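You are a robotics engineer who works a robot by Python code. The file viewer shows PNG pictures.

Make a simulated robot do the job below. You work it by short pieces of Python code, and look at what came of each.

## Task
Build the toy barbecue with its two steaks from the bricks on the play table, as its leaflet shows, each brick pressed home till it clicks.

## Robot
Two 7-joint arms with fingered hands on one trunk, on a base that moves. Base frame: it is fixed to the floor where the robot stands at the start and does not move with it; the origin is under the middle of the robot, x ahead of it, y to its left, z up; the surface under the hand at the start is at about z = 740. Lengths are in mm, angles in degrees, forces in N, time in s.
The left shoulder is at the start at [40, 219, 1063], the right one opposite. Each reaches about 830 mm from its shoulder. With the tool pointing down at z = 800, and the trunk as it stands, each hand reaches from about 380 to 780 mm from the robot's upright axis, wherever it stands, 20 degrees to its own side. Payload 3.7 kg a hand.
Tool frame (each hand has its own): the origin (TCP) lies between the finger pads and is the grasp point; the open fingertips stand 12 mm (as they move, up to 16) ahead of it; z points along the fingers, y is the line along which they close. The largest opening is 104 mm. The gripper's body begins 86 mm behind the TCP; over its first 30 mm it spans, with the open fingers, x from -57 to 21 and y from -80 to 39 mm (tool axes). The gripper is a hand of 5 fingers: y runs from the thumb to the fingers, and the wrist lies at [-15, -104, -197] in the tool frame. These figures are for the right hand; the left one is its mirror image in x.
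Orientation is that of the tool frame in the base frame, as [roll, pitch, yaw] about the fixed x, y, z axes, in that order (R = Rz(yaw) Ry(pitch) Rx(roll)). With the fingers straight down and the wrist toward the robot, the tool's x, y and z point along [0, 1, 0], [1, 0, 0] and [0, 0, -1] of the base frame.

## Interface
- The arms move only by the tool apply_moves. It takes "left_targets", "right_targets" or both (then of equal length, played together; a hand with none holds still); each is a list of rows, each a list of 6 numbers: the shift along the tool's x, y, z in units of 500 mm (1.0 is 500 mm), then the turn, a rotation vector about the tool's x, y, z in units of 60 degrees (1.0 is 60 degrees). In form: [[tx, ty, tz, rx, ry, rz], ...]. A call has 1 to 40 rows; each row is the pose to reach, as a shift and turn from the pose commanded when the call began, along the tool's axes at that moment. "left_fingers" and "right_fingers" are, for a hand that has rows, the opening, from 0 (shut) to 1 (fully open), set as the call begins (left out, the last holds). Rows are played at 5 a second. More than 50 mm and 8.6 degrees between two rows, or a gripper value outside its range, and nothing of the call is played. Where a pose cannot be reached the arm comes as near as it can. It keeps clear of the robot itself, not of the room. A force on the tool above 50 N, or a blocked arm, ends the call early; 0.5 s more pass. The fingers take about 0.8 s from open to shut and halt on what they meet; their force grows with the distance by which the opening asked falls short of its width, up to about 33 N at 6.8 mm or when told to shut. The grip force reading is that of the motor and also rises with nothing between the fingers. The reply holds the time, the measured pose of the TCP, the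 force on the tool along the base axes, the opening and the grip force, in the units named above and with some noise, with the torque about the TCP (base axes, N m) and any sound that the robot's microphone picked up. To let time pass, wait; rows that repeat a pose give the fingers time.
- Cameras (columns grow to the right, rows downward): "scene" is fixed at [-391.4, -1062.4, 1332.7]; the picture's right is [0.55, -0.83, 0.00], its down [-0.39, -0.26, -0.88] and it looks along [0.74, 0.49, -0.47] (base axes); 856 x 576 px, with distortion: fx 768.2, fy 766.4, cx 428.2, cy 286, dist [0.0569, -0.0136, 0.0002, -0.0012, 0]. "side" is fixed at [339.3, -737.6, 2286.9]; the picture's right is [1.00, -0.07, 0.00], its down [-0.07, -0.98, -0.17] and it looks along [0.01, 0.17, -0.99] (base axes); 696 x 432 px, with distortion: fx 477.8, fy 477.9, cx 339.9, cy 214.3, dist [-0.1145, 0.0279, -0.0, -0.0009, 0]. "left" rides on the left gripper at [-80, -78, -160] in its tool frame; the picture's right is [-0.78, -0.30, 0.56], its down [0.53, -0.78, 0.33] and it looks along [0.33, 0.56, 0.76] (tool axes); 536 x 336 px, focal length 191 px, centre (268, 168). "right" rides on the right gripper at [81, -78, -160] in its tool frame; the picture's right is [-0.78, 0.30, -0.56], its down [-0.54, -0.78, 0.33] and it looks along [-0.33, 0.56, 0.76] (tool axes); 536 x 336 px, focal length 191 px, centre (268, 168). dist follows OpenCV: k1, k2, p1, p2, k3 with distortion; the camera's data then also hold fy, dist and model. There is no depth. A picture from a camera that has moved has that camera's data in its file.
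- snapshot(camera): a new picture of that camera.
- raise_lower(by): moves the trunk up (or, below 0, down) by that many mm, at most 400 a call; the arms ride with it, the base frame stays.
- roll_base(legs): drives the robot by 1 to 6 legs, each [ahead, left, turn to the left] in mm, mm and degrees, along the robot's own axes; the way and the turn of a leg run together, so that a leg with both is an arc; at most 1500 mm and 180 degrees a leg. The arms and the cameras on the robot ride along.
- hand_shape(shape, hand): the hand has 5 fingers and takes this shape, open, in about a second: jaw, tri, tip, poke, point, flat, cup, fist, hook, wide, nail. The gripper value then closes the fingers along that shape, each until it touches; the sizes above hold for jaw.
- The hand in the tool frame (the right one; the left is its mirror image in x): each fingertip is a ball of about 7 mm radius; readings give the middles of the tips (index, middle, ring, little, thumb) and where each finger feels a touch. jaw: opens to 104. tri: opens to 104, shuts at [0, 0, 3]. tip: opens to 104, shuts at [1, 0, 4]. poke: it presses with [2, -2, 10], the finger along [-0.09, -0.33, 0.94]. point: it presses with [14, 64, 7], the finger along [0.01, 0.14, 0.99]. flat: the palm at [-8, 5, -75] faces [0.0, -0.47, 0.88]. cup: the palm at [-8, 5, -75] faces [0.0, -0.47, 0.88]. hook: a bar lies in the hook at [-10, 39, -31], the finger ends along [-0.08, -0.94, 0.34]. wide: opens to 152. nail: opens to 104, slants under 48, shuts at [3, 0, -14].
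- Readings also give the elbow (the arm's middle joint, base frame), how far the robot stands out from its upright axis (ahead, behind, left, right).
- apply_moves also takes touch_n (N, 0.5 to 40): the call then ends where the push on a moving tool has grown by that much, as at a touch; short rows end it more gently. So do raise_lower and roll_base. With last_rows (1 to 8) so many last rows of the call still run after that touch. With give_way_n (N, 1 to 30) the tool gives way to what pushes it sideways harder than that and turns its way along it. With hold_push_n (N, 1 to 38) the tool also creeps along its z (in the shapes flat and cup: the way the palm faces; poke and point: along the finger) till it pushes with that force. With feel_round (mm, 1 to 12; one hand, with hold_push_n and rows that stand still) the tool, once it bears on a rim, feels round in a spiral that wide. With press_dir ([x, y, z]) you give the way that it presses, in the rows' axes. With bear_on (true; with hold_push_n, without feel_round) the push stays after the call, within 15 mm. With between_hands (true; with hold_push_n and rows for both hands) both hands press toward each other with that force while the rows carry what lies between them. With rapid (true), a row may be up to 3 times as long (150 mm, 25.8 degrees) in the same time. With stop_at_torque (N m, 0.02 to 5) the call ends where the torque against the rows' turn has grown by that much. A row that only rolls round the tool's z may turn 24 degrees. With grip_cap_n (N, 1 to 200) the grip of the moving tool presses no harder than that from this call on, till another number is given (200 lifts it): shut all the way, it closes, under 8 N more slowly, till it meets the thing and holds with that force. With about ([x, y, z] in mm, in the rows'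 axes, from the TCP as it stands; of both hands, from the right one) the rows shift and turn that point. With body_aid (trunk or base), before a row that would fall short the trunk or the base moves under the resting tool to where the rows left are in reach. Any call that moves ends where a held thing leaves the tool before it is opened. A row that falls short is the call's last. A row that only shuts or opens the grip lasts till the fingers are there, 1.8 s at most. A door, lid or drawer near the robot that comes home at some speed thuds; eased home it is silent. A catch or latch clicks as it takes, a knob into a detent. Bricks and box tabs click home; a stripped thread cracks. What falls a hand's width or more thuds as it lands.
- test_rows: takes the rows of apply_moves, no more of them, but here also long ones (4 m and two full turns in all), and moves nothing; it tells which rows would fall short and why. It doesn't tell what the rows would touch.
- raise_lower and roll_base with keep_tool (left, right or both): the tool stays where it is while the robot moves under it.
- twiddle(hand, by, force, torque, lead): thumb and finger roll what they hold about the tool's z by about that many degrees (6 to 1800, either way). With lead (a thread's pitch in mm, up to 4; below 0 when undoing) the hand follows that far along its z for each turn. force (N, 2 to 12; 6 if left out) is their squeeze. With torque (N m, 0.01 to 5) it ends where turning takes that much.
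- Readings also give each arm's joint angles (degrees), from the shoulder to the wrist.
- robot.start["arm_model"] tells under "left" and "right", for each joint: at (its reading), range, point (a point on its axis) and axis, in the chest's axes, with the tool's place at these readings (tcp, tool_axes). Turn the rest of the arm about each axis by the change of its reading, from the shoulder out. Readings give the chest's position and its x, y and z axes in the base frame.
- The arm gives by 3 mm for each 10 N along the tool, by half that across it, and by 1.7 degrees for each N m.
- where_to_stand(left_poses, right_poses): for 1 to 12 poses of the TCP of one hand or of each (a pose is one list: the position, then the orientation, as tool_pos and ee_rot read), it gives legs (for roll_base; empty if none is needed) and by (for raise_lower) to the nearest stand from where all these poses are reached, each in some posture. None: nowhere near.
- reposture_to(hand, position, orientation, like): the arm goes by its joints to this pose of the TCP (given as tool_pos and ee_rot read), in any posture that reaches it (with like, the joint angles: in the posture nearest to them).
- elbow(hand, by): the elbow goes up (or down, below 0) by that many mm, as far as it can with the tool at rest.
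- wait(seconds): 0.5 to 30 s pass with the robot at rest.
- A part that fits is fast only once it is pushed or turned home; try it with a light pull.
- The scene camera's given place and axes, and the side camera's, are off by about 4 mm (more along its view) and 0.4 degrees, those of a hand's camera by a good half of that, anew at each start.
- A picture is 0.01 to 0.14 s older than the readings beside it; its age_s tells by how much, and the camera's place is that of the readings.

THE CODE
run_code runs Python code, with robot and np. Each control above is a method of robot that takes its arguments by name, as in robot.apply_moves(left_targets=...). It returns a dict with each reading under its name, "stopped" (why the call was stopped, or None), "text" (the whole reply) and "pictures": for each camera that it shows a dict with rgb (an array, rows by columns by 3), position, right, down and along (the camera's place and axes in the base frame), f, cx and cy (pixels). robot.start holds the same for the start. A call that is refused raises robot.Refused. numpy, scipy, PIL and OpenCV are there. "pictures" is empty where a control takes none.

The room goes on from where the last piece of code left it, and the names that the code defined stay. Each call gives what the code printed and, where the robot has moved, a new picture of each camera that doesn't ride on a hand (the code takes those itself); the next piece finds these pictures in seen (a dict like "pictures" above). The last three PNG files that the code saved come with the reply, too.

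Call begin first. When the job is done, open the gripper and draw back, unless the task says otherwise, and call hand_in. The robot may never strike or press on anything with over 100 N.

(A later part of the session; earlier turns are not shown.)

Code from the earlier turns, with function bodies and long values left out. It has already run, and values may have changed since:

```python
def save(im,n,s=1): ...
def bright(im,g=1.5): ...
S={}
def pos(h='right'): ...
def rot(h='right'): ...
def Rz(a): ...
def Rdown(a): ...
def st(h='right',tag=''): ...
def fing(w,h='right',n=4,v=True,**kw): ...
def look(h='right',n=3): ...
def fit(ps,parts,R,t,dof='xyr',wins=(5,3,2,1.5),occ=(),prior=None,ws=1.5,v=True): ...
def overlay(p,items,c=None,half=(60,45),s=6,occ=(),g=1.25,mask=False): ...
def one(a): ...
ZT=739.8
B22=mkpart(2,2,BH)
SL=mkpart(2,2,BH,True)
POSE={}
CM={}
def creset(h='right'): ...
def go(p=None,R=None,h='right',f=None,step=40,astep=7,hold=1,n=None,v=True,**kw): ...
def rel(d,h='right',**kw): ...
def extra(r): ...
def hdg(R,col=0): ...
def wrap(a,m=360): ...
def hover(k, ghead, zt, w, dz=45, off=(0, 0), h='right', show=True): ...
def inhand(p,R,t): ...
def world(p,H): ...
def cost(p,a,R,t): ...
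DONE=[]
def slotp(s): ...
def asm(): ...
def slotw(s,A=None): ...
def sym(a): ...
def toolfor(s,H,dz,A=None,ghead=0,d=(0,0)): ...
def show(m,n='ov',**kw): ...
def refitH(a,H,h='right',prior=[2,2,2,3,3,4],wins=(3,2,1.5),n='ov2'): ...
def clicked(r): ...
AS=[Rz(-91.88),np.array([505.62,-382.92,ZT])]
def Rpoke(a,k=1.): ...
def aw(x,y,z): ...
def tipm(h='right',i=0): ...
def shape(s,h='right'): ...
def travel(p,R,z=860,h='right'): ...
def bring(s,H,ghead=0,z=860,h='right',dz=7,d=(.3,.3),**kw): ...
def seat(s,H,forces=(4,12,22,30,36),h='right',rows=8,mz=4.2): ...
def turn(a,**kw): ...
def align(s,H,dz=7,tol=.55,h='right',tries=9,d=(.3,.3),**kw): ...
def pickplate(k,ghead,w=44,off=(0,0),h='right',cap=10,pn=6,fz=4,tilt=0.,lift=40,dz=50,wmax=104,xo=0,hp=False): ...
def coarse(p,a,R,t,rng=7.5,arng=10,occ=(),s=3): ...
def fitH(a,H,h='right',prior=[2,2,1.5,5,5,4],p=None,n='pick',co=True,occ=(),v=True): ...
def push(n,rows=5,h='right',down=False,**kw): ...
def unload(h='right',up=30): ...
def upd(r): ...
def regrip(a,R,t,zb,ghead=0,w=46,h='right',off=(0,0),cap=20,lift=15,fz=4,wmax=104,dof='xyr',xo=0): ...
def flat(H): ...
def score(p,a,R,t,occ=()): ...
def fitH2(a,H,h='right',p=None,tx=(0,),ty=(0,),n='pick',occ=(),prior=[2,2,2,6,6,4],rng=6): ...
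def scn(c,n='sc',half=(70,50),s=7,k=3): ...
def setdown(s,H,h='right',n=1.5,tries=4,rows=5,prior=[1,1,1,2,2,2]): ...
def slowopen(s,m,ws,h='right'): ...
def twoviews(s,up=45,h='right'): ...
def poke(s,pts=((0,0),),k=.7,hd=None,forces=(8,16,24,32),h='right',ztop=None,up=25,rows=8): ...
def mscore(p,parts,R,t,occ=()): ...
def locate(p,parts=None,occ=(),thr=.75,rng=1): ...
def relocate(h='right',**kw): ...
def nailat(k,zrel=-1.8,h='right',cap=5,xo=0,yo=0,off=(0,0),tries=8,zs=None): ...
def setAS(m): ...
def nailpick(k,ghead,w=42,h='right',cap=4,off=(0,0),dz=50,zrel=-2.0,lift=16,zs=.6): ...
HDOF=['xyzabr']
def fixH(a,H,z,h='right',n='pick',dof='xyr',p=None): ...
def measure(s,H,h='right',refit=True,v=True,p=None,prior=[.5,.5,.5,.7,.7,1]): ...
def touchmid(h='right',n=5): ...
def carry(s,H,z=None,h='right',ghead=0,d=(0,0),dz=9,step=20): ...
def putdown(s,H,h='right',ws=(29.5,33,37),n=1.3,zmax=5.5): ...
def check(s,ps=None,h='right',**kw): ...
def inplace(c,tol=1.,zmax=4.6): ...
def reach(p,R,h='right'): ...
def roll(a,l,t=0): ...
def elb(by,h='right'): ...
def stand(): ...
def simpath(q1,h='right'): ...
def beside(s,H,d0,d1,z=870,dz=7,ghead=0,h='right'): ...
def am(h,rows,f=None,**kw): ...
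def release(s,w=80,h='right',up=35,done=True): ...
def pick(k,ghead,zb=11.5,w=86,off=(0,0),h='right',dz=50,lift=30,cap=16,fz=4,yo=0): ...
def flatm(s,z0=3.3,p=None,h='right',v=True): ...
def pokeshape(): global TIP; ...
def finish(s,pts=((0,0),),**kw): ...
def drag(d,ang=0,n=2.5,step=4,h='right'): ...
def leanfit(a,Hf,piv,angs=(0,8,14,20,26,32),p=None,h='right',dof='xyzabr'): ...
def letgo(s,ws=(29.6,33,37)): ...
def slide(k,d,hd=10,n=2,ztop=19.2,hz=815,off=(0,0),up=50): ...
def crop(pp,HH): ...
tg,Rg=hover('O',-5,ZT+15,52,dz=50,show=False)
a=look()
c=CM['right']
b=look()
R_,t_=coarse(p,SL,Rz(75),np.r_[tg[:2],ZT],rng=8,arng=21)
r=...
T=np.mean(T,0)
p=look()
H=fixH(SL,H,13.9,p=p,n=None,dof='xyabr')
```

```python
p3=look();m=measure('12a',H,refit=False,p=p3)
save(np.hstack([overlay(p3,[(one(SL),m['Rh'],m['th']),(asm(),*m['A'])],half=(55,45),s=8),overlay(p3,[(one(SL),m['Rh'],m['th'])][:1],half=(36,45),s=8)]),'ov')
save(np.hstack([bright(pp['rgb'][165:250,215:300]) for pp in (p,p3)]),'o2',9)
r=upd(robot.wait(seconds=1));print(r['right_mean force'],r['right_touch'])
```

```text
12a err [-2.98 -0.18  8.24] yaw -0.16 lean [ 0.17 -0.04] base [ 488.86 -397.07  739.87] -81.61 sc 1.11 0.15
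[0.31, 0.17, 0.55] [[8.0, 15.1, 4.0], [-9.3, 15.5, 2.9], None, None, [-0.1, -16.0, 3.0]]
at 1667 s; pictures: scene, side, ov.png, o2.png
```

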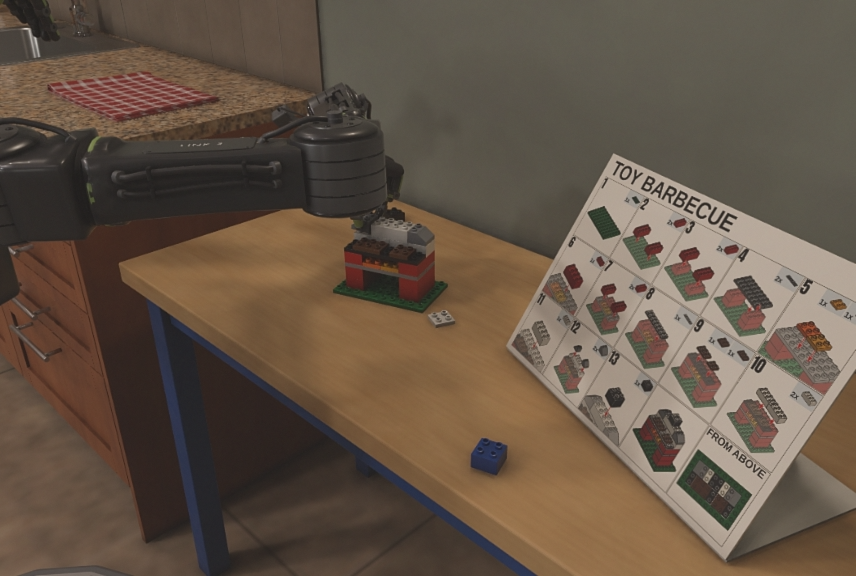

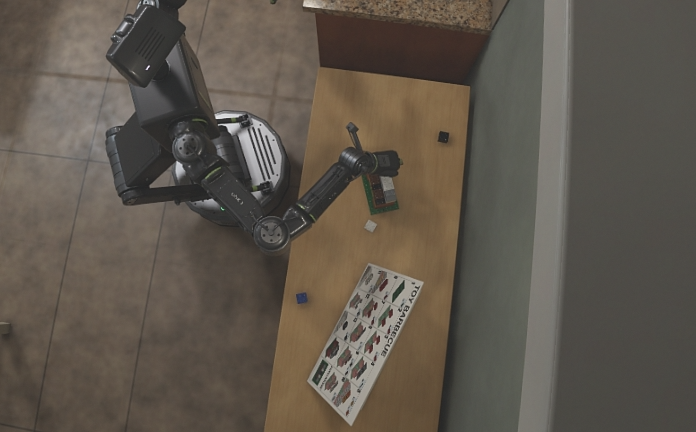

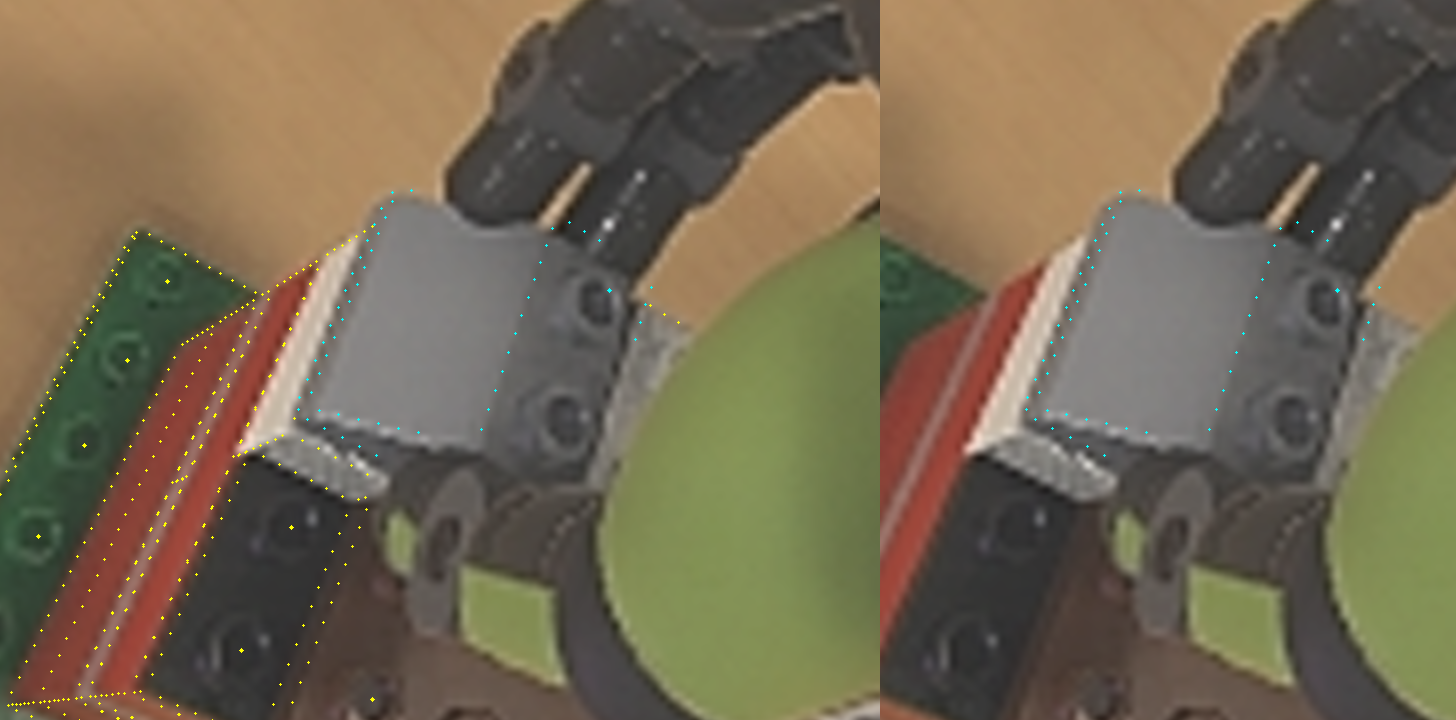

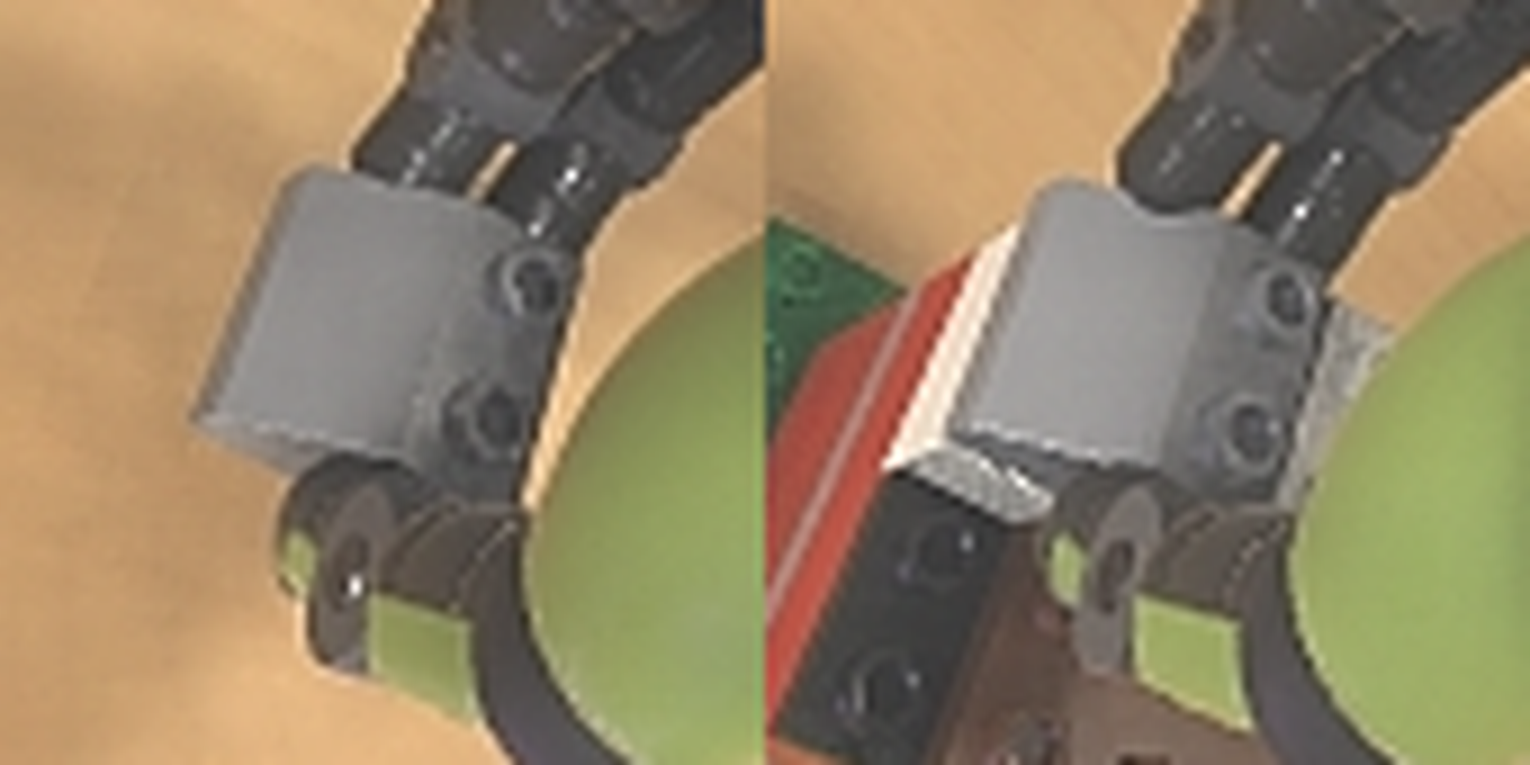

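```python
A=m['A'];oc=[(b,A[0]@R_,A[0]@t_+A[1]) for b,R_,t_ in asm()];R0,t0=slotw('12a',A)
res=[]
for z in (15,16,17,18,19):
    Hh=(H[0],np.array([H[1][0],H[1][1],z]))
    R,t=fit(p3,one(SL),*world(p3,Hh),'xyabr',wins=(2.5,2,1.5),prior=[2,2,1,3,3,2],occ=oc,v=False,ws=2.5);Hh=inhand(p3,R,t);s=score(p3,SL,R,t,oc);res.append((s,Hh,R,t))
    print(Hh[1],np.degrees(np.arcsin(Hh[0][:2,2])),'%.1f %.2f'%(hdg(Hh[0]),s),A[0].T@(t-t0))
save(overlay(p3,[(one(SL),*res[2][2:])],half=(40,40),s=10),'ov')
```

```text
[ 2.62 -1.53 15.04] [-1.25  0.61] -0.1 0.60 [-3.88 -1.5   7.14]
[ 2.26 -1.16 16.02] [-1.51  0.77] -0.4 0.66 [-3.56 -1.13  6.14]
[ 1.89 -0.83 17.  ] [-1.67  1.  ] -0.5 0.78 [-3.23 -0.8   5.14]
[ 1.6  -0.52 17.99] [-2.38  1.46] -1.0 0.93 [-2.98 -0.49  4.14]
[ 1.26 -0.17 18.98] [-2.31  1.54] -1.1 1.21 [-2.68 -0.14  3.15]
at 1667 s; pictures: ov.png
```

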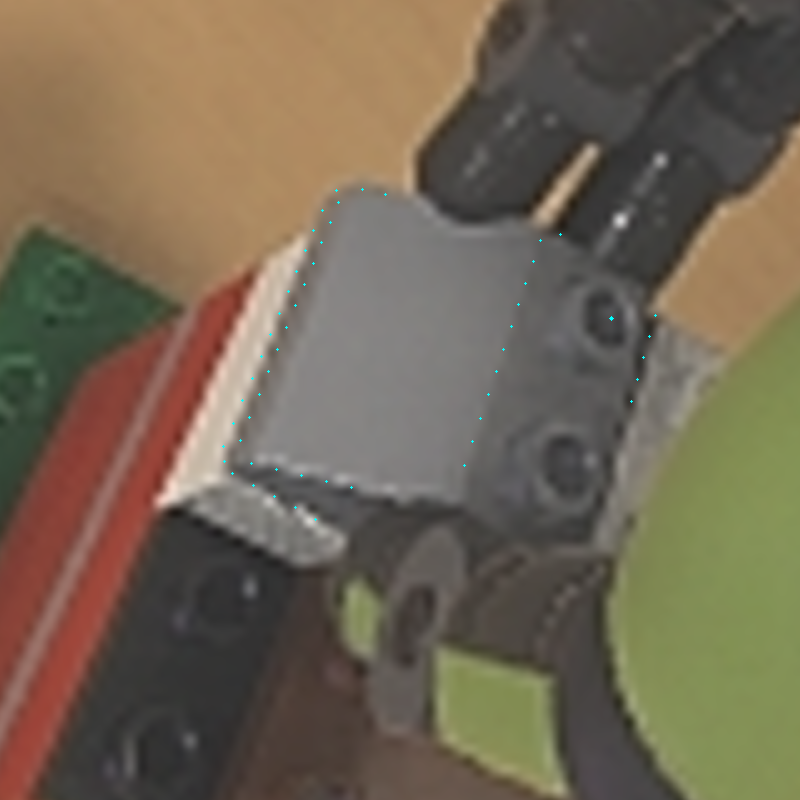

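```python
AS[0]=A[0];AS[1]=np.r_[A[1][:2],ZT]
def nudge(di,dj,n=1.2,hold=3):
    creset('right');d=rot('right').T@(AS[0]@[di,dj,0])/500
    r=am('right',[list(d*k)+[0,0,0] for k in (.25,.5,.75,1)+(1,)*hold],hold_push_n=n,press_dir=[float(x) for x in rot('right').T@[0,0,-1]]);st()
def slm(s,zs=(17,18,19,20),H=None,n='ov'):
    p3=look();A=locate(p3,occ=[(SL,*slotw(s))],thr=.8);oc=[(b,A[0]@R_,A[0]@t_+A[1]) for b,R_,t_ in asm()];R0,t0=slotw(s,A);res=[]
    for z in zs:
        Hh=(H[0],np.array([H[1][0],H[1][1],z]))
        R,t=fit(p3,one(SL),*world(p3,Hh),'xyabr',wins=(2.5,2,1.5),prior=[2,2,1,3,3,2],occ=oc,v=False,ws=2.5);Hh=inhand(p3,R,t);sc=score(p3,SL,R,t,oc);res.append((sc,Hh,R,t))
        print(Hh[1],np.degrees(A[0].T@R[:,2])[:2],'%.1f %.2f'%(wrap(hdg(R)-hdg(R0)),sc),A[0].T@(t-t0))
    b=max(res,key=lambda x:x[0]);AS[0]=A[0];AS[1]=np.r_[A[1][:2],ZT];print(A[1])
    save(overlay(p3,[(one(SL),*b[2:]),(asm(),*A)],half=(50,42),s=10),n);return b[1]
nudge(2.8,.5)
H=slm('12a',H=res[3][1])
```

```text
t1668.4 r [499.7, -350.2, 851.8] hd8.0 [-180.0, -2.5] F [-0.26, 0.18, 0.99] w 27.5 g 12.2  ['right_touch: [[7.4, 15.0, 3.5], [-8.9, 16.6, 3.1], -, -, [0.3, -16.2, 3.0]]']
[ 2.66 -1.12 17.04] [5.09 1.47] -0.2 1.14 [-1.45 -0.75  5.11]
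[ 2.28 -0.74 18.03] [4.26 1.21] -0.4 1.40 [-1.11 -0.37  4.11]
[ 1.92 -0.41 19.01] [5.   1.78] -0.0 1.39 [-0.79 -0.04  3.11]
[ 1.54 -0.22 20.  ] [5.89 2.82] 0.2 1.38 [-0.45  0.15  2.11]
[ 490.21 -397.65  739.95]
at 1668 s; pictures: scene, side, ov.png
```

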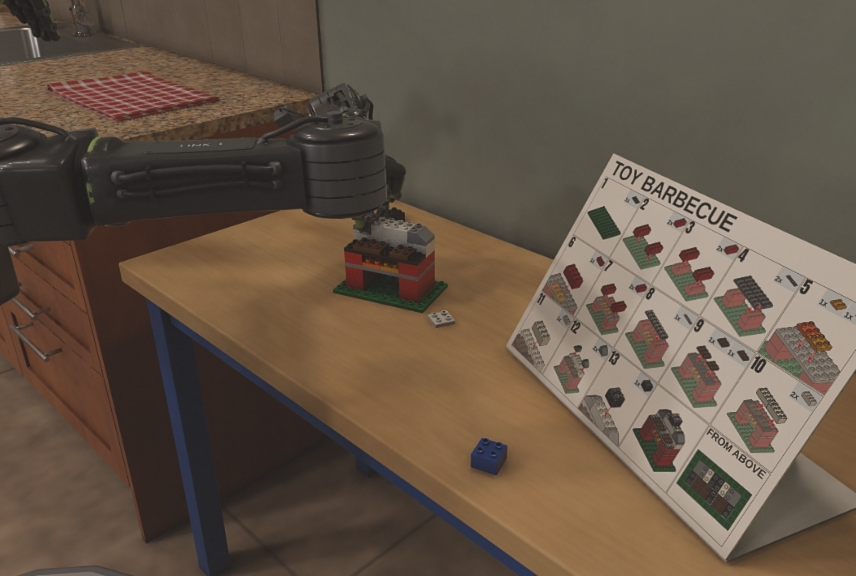

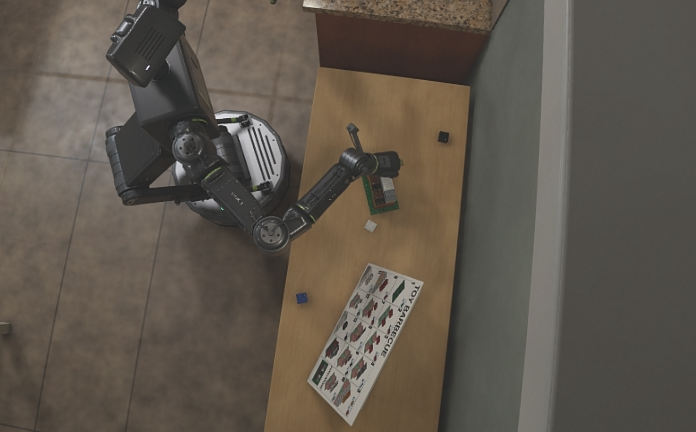

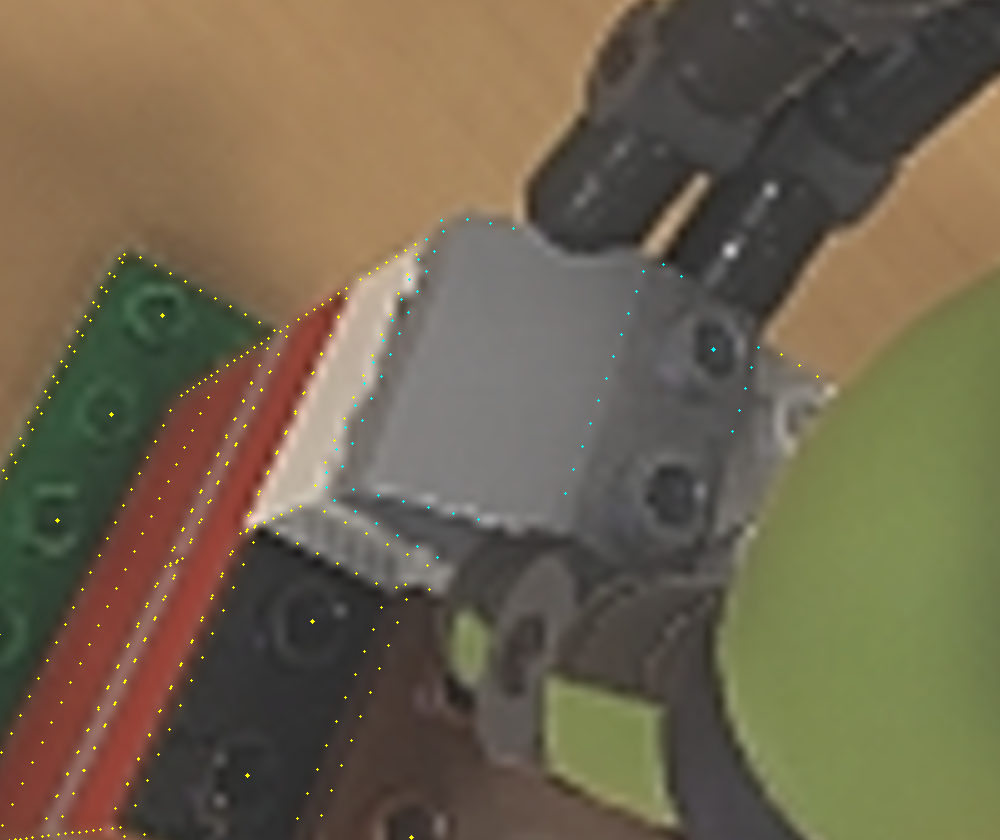

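```python
creset('right');q,Rq=toolfor('12a',H,4.3,ghead=8,d=(-.2,0));print(q-pos('right'))
go(q,Rq,n=4,hold=2)
H=slm('12a',H=H,n=None)
r=push(2.5,7,down=True)
H=slm('12a',zs=(16,17,18,19),H=H)
```

```text
[-0.01  0.91  0.  ]
 t1669.9 r [498.4, -350.1, 850.0] hd8.4 [178.7, 1.7] F [-0.21, 0.36, 0.04] w 27.4 g 12.4  ['right_touch: [[7.8, 14.8, 4.2], [-8.7, 16.5, 2.8], -, -, [-0.1, -16.1, 3.1]]']
[ 3.02 -1.05 16.97] [ 0.85 -0.61] -0.0 1.47 [-1.07 -0.76  4.39]
[ 2.74 -0.6  17.99] [ 1.92 -1.1 ] -0.0 1.15 [-0.76 -0.29  3.39]
[ 2.67 -0.22 19.  ] [3.58 0.05] 1.6 1.32 [-0.66  0.11  2.39]
[ 2.15  0.04 20.02] [ 1.33 -0.29] 0.7 0.73 [-0.12  0.39  1.39]
[ 489.78 -398.51  739.36]
Traceback (most recent call last):
  File "code173", line 3, in <module>
    H=slm('12a',H=H,n=None)
  File "code172", line 12, in slm
    save(overlay(p3,[(one(SL),*b[2:]),(asm(),*A)],half=(50,42),s=10),n);return b[1]
    ~~~~^^^^^^^^^^^^^^^^^^^^^^^^^^^^^^^^^^^^^^^^^^^^^^^^^^^^^^^^^^^^^^^
  File "code3", line 48, in save
    im.save(n+'.png')
            ~^~~~~~~
TypeError: unsupported operand type(s) for +: 'NoneType' and 'str'
at 1670 s; pictures: scene, side
```

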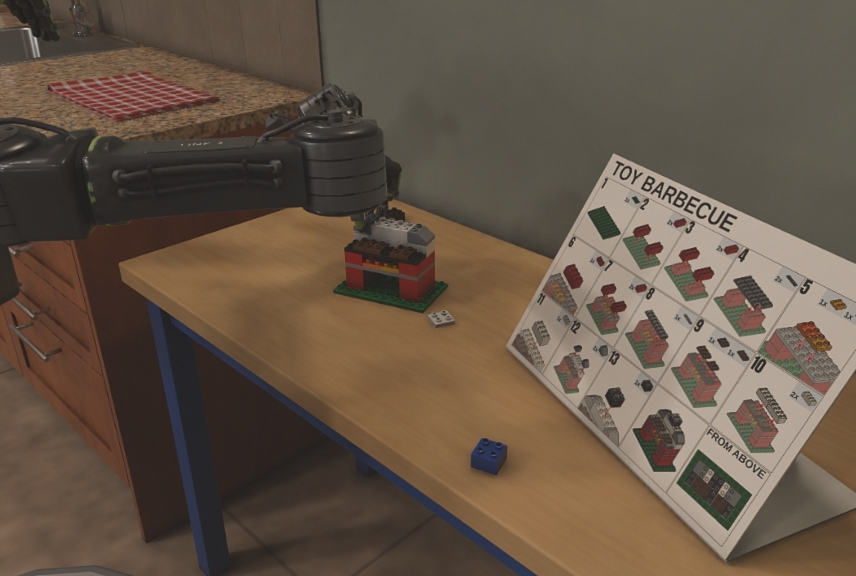

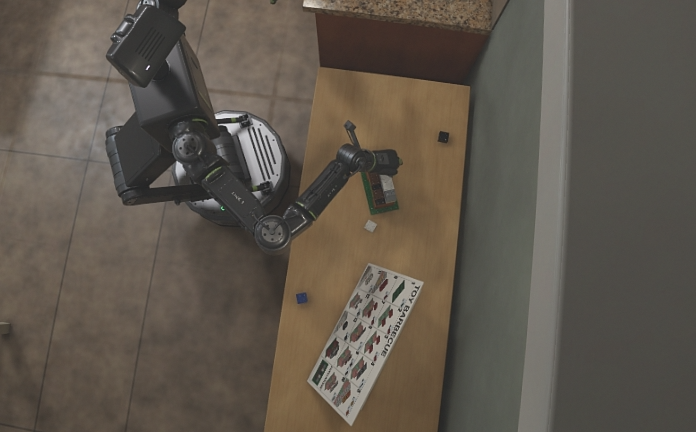

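```python
nudge(.8,.5,n=2,hold=5)
H=slm('12a',zs=(16,17,18,19),H=H)
```

```text
t1671.8 r [497.9, -350.7, 850.4] hd8.4 [178.7, 1.7] F [0.07, 0.16, 2.18] w 27.4 g 12.3  ['right_touch: [[7.8, 15.6, 4.1], [-8.8, 15.0, 3.1], -, -, [-0.3, -15.9, 3.1]]']
[ 4.14 -1.61 15.92] [3.2  0.23] -1.0 1.38 [-1.59 -0.63  4.36]
[ 3.87 -1.17 16.94] [3.83 0.26] -0.7 1.41 [-1.28 -0.17  3.36]
[ 3.56 -0.71 17.96] [4.5  0.34] -0.3 1.34 [-0.94  0.32  2.36]
[ 3.51 -0.58 18.97] [5.77 0.66] -0.4 0.39 [-0.86  0.47  1.36]
[ 489.39 -398.6   740.28]
at 1672 s; pictures: scene, side, ov.png
```

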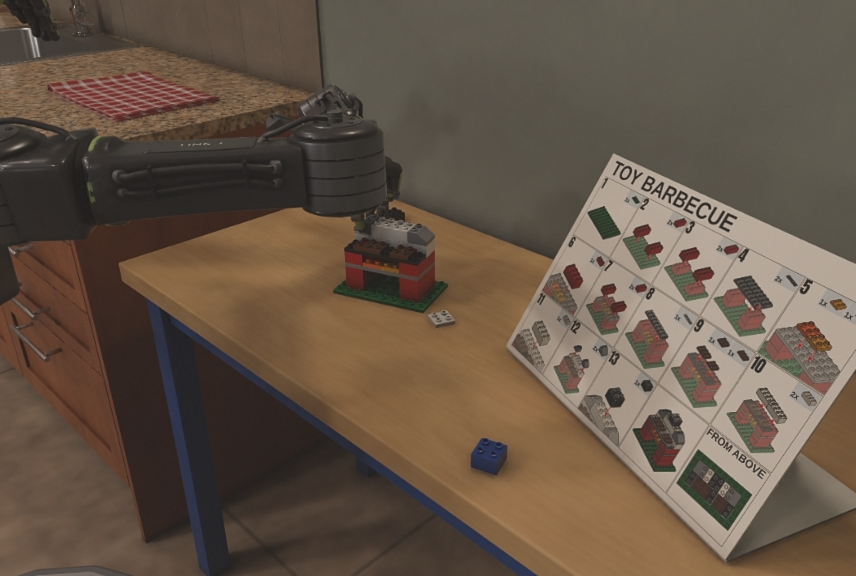

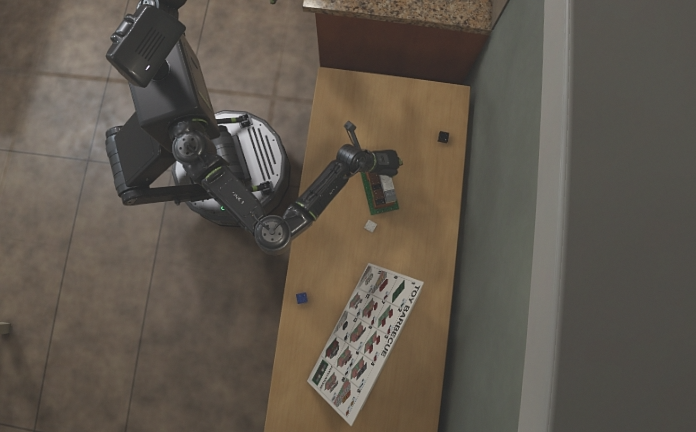

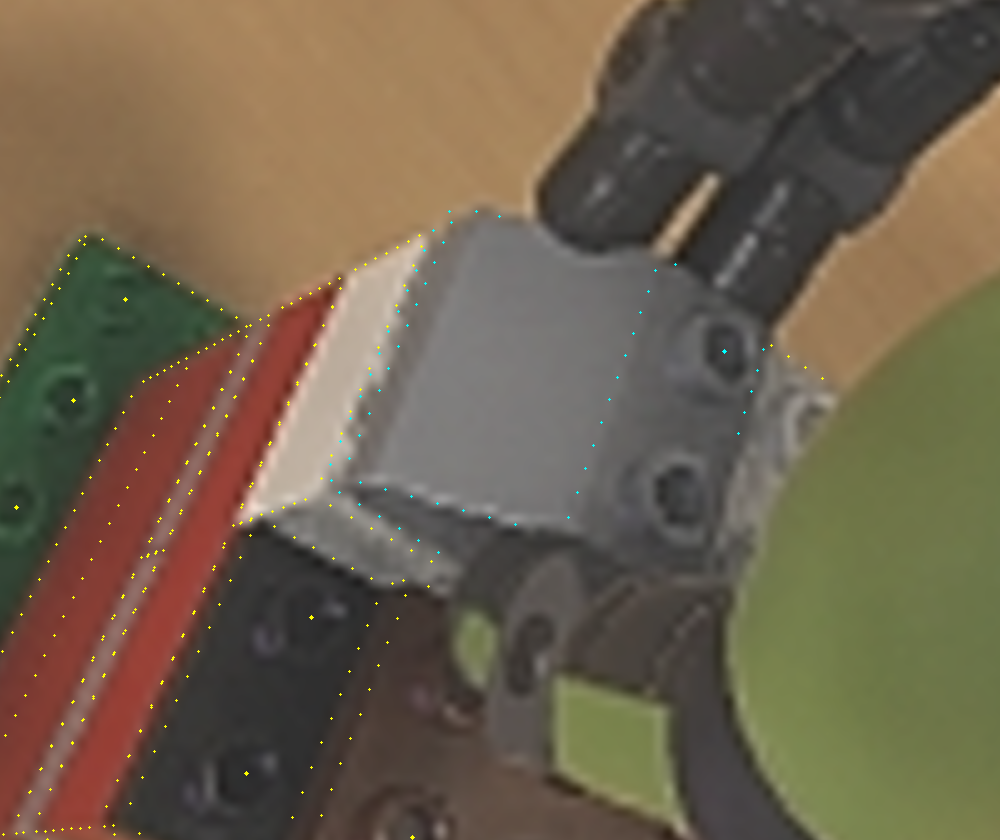

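```python
ok=False
for n in (6,11,15):
    r=push(n,8,down=True)
    if clicked(r): ok=True;break
print(ok)
H=slm('12a',zs=(15,16,17,18),H=H)
```

```text
push6 t1673.6 r [498.6, -350.1, 848.4] hd8.4 [178.6, 1.7] F [-1.28, -0.38, 4.87] w 27.2 g 12.0  ['right_touch: [[8.3, 14.8, 4.1], [-9.6, 14.6, 3.3], -, -, [1.0, -16.3, 2.6]]']
push11 t1675.6 r [499.6, -350.3, 846.4] hd8.5 [178.3, 1.7] F [-0.93, -0.52, 8.87] w 26.9 g 11.8  ['right_touch: [[8.9, 14.7, 3.7], [-8.3, 15.1, 3.2], -, -, [-1.2, -16.8, 3.7]]']
   >> 1677.6 heard: click
push15 t1677.6 r [499.3, -350.0, 844.2] hd8.6 [178.1, 1.7] F [-1.85, -0.17, 13.34] w 26.8 g 12.9  ['right_touch: [[8.0, 14.3, 3.5], [-8.7, 14.9, 2.0], -, -, [-0.9, -16.7, 3.6]]', 'heard: click']
True
[ 1.34 -1.23 15.07] [-0.75  0.27] -1.1 0.69 [ 0.57  0.49 -0.63]
[ 0.98 -0.37 16.11] [ 0.38 -0.54] -0.0 0.52 [ 0.96  1.38 -1.63]
[ 2.99 -0.19 17.06] [ 5.39 -0.72] 1.1 1.29 [-1.01  1.6  -2.63]
[ 2.6   0.33 18.09] [ 5.22 -1.14] 1.4 1.14 [-0.6   2.16 -3.62]
[ 489.52 -398.61  740.15]
at 1678 s; pictures: scene, side, ov.png
```

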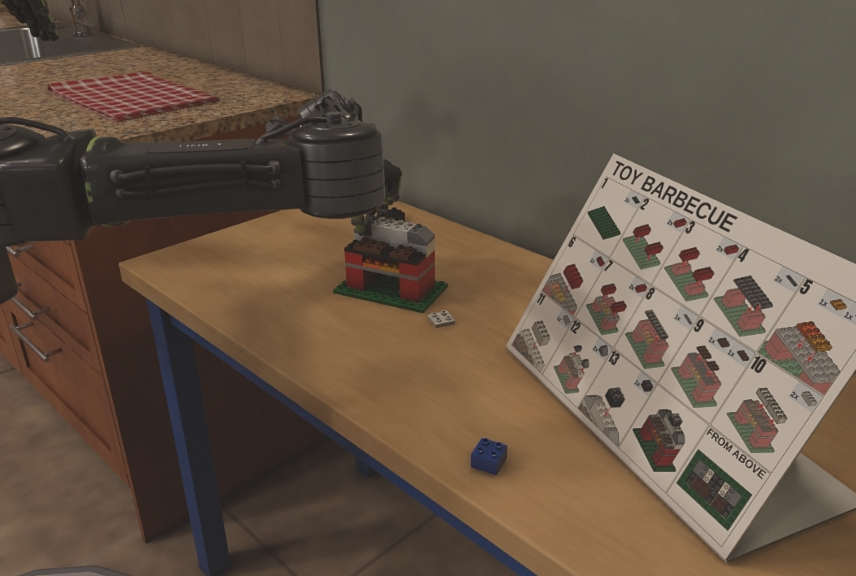

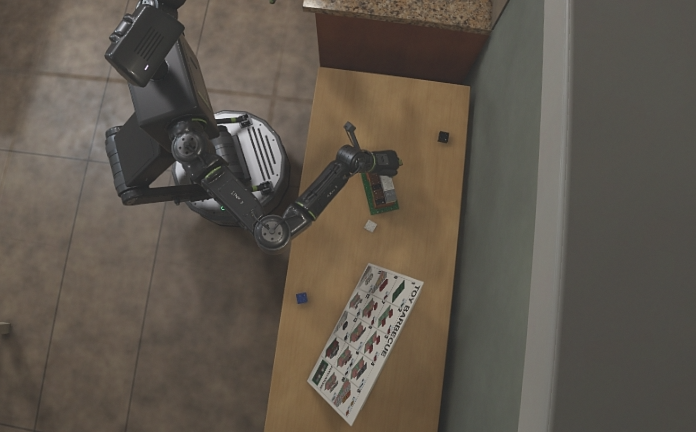

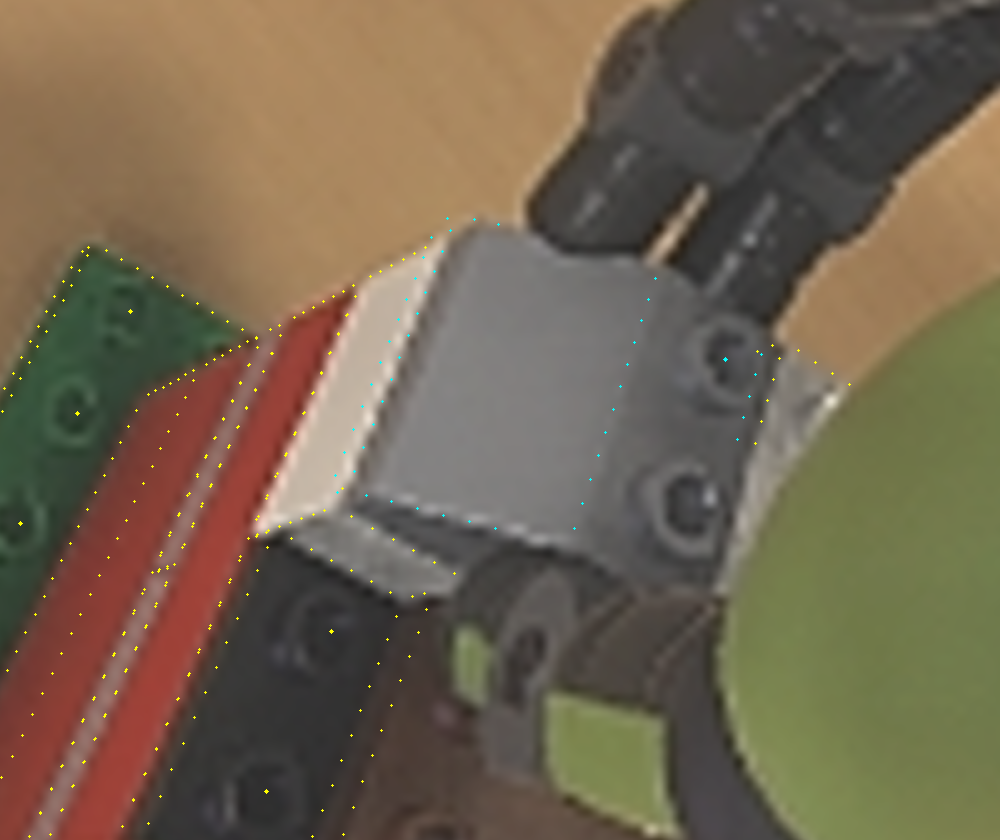

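```python
c=release('12a',w=46);print(DONE)
go([480,-300,920],Rdown(0),v=False)
roll(105,0,0)
reach([722,-236,755],Rdown(-16));reach([722,-236,810],Rdown(-16))
print(S['right_joint angles'],S['right_elbow'])
```

```text
check 12a err [-0.02 -0.29  0.77] yaw 0.10 lean [ 2.66 -0.34] base [ 489.6  -397.92  739.8 ] -81.30 moved 0.8 score [0.93 0.74]
['2a', '2b', '3a', '3b', '4f', '4b', '5o', '5y', '6', '7a', '7b', '8', '9a', '9b', '10a', '10b', '11', '12b', '12a']
[-21.4, -99.7, 14.9] None []
 t1688.9 r [582.0, -273.0, 919.2] hd0.3 [-179.7, -0.1] F [0.3, 0.1, 0.3] w 45.9 g 0.0  
every row is in reach
right fingertips at the last pose, as now bent (base frame): [[754.0, -236.0, 752.0], [749.0, -253.0, 753.0], [709.0, -259.0, 811.0], [705.0, -269.0, 818.0], [693.0, -229.0, 753.0]]
every row is in reach
right fingertips at the last pose, as now bent (base frame): [[754.0, -236.0, 807.0], [749.0, -253.0, 808.0], [709.0, -259.0, 866.0], [705.0, -269.0, 873.0], [693.0, -229.0, 808.0]]
[100.7, 62.5, -93.8, 104.6, 64.9, -74.3, 59.9] [299.7, -524.7, 1097.2]
at 1689 s; pictures: scene, side, ov.png
```

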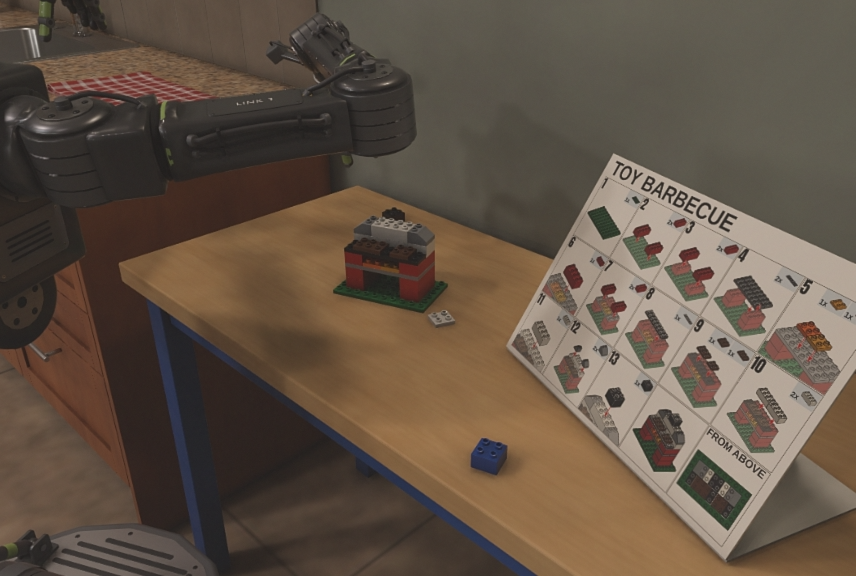

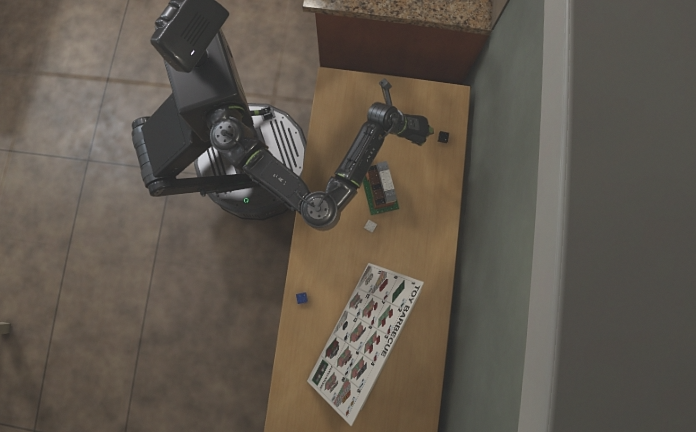

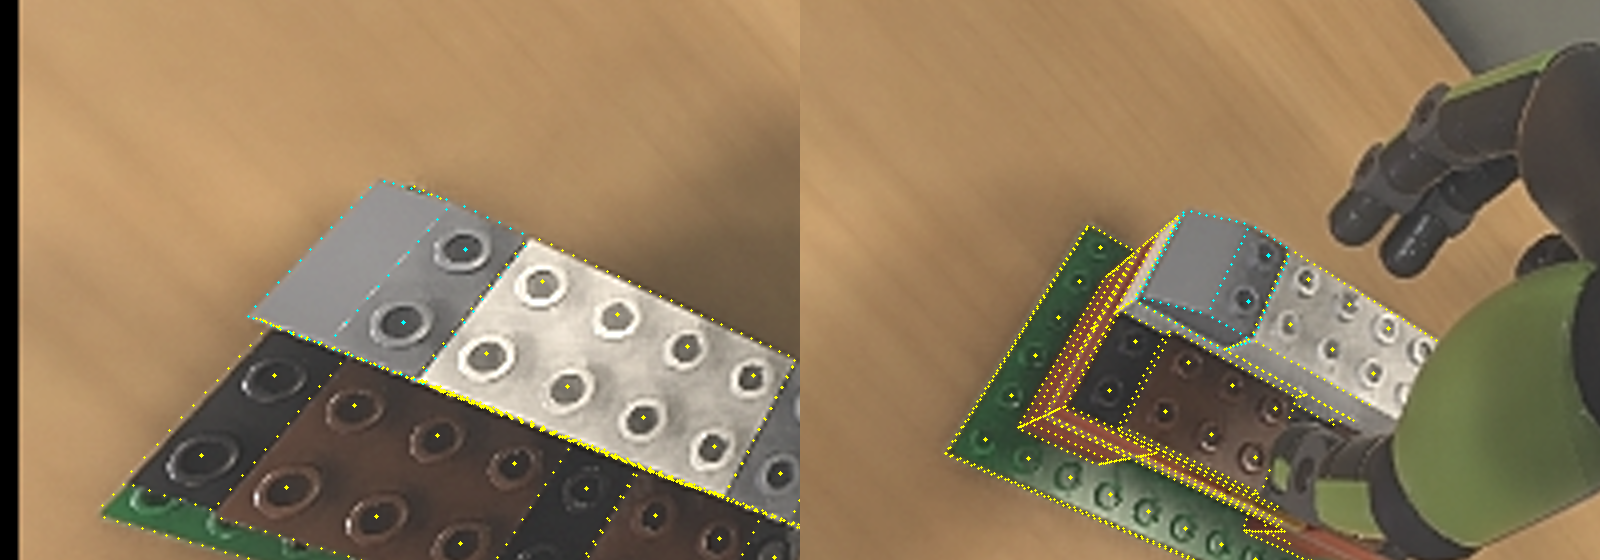

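```python
go([690,-232,870],Rdown(-16),f=48/104,v=False)
r=go([722,-236,830],Rdown(-16),step=10,touch_n=3);assert not r['stopped'];print(S['right_elbow'])
H=pick('N',-16,zb=10.5,w=48,cap=11,yo=-1,lift=25)
T=[]
for i in range(3):
    r=upd(robot.wait(seconds=.5));t=r['right_touch'];T.append([t[0],t[1],t[4]])
T=np.mean(T,0);print(T,(T[0,1]+T[1,1])/4+T[2,1]/2,S['right_elbow'])
p=look()
for z in (13.5,14.5,15.5): Hz2=fixH(B22,H,z,p=p,n=None,dof='xyabr')
```

```text
t1693.1 r [722.2, -237.6, 831.7] hd-16.1 [-179.8, 0.0] F [-0.6, -0.5, 0.9] w 47.6 g 0.0  
[379.1, -396.2, 1060.4]
fit [ 722.21 -235.75  739.8 ] ang [  0.    0.  -15.1] n 161 studs 4 med 0.28 p80 0.46
pick err [-1.44 -2.16 -2.33]
pick err [-0.24 -0.83 -0.55]
 t1699.5 r [723.4, -236.6, 753.5] hd-15.2 [180.0, 0.2] F [0.03, 0.0, 0.17] w 26.5 g 11.4  ['right_touch: [[8.7, 15.6, 4.0], [-8.8, 17.1, 2.6], -, -, [0.2, -15.6, 2.6]]']
H0 [-0.21 -1.83 13.95] [-0.21  0.38 13.95]
 t1700.8 r [724.0, -236.6, 780.4] hd-15.2 [180.0, 0.2] F [0.03, -0.04, 0.33] w 26.9 g 11.3  ['right_touch: [[8.4, 15.4, 3.4], [-9.3, 14.9, 2.3], -, -, [0.1, -16.2, 2.2]]']
H [-0.8  -0.22 14.58] lean [1.19 0.21] yaw 89.4 score 0.64
[[  8.83  15.07   3.83]
 [ -9.03  16.1    2.87]
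 [  0.33 -15.7    3.1 ]] -0.05833333333333446 [377.0, -385.6, 1034.1]
H [-0.37 -0.77 13.44] lean [1.28 0.93] yaw 89.6 score 0.55
H [-0.76 -0.28 14.44] lean [1.21 0.39] yaw 89.4 score 0.60
H [-1.14  0.22 15.44] lean [ 1.16 -0.27] yaw 89.2 score 0.64
at 1702 s; pictures: scene, side, pick.png
```

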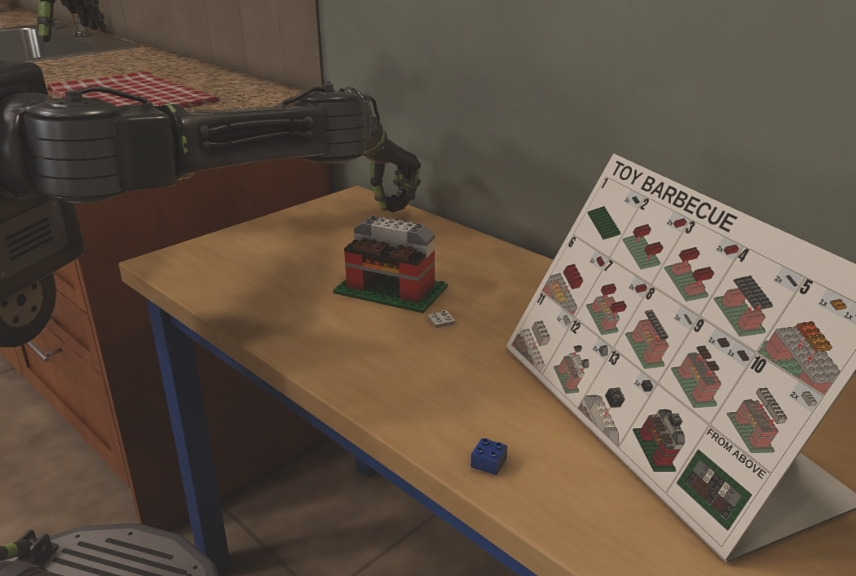

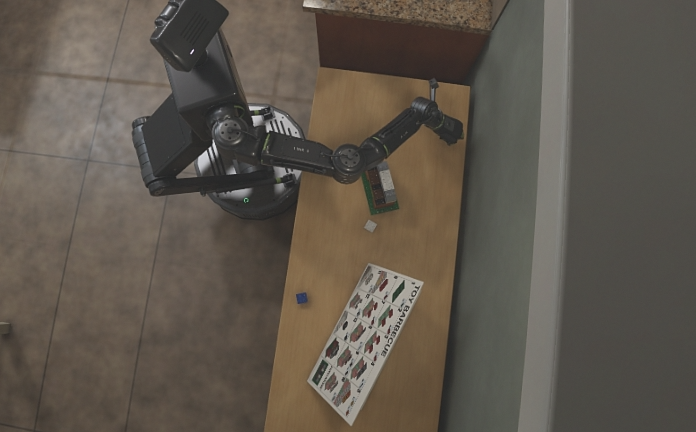

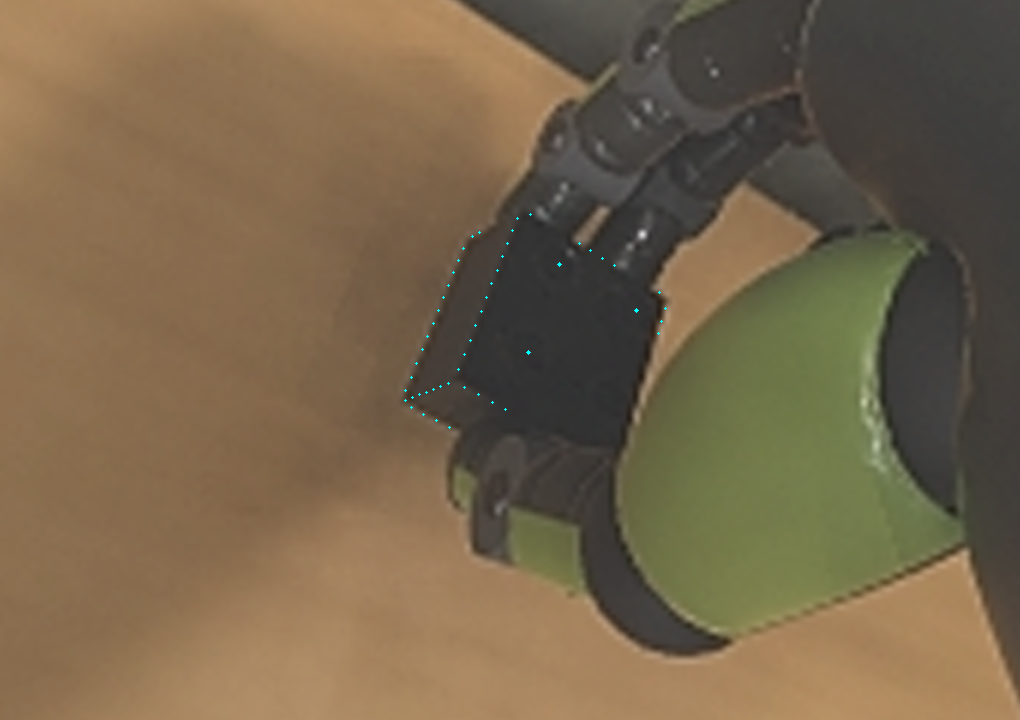

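```python
HDOF[0]='xyr'
c=CM['right']['p'];go([c[0]-20,c[1],895],None,step=15,v=False,hold=0)
m=carry('13',H,z=897,dz=9,d=(.2,.3),ghead=8)
st();m0=measure('13',H,refit=False);print(S['right_joint angles'])
p3=m['p'];save(np.hstack([bright(pp['rgb'][165:250,215:300]) for pp in (p,p3)]),'o2',8)
```

```text
13 err [ 1.39 -0.45 27.52] yaw 0.38 lean [-0.04 -0.18] base [ 489.61 -397.29  739.95] -81.14 sc 1.08 0.66
13 err [ 0.41 -0.68  9.73] yaw 0.34 lean [-0.18 -0.09] base [ 490.   -397.39  740.17] -81.22 sc 1.13 0.67
13 err [0.84 0.1  9.6 ] yaw 0.10 lean [-0.21 -0.19] base [ 489.79 -398.1   740.01] -81.20 sc 1.14 0.71
13 err [ 0.64  0.64 10.17] yaw 0.17 lean [-0.25 -0.14] base [ 489.62 -398.47  740.03] -81.26 sc 1.09 0.70
 t1711.6 r [506.1, -394.8, 873.4] hd8.3 [179.6, -0.9] F [0.03, 0.25, 0.22] w 26.1 g 11.3  ['right_touch: [[9.0, 15.4, 4.4], [-8.8, 15.1, 3.2], -, -, [-0.7, -16.6, 2.5]]']
13 err [ 0.47  1.24 10.17] yaw 0.15 lean [-0.25 -0.14] base [ 489.62 -398.47  740.03] -81.27 sc 1.08 0.52
[88.0, 91.2, -88.9, 117.3, 67.8, -58.0, 39.4]
at 1712 s; pictures: scene, side, ov.png, o2.png
```

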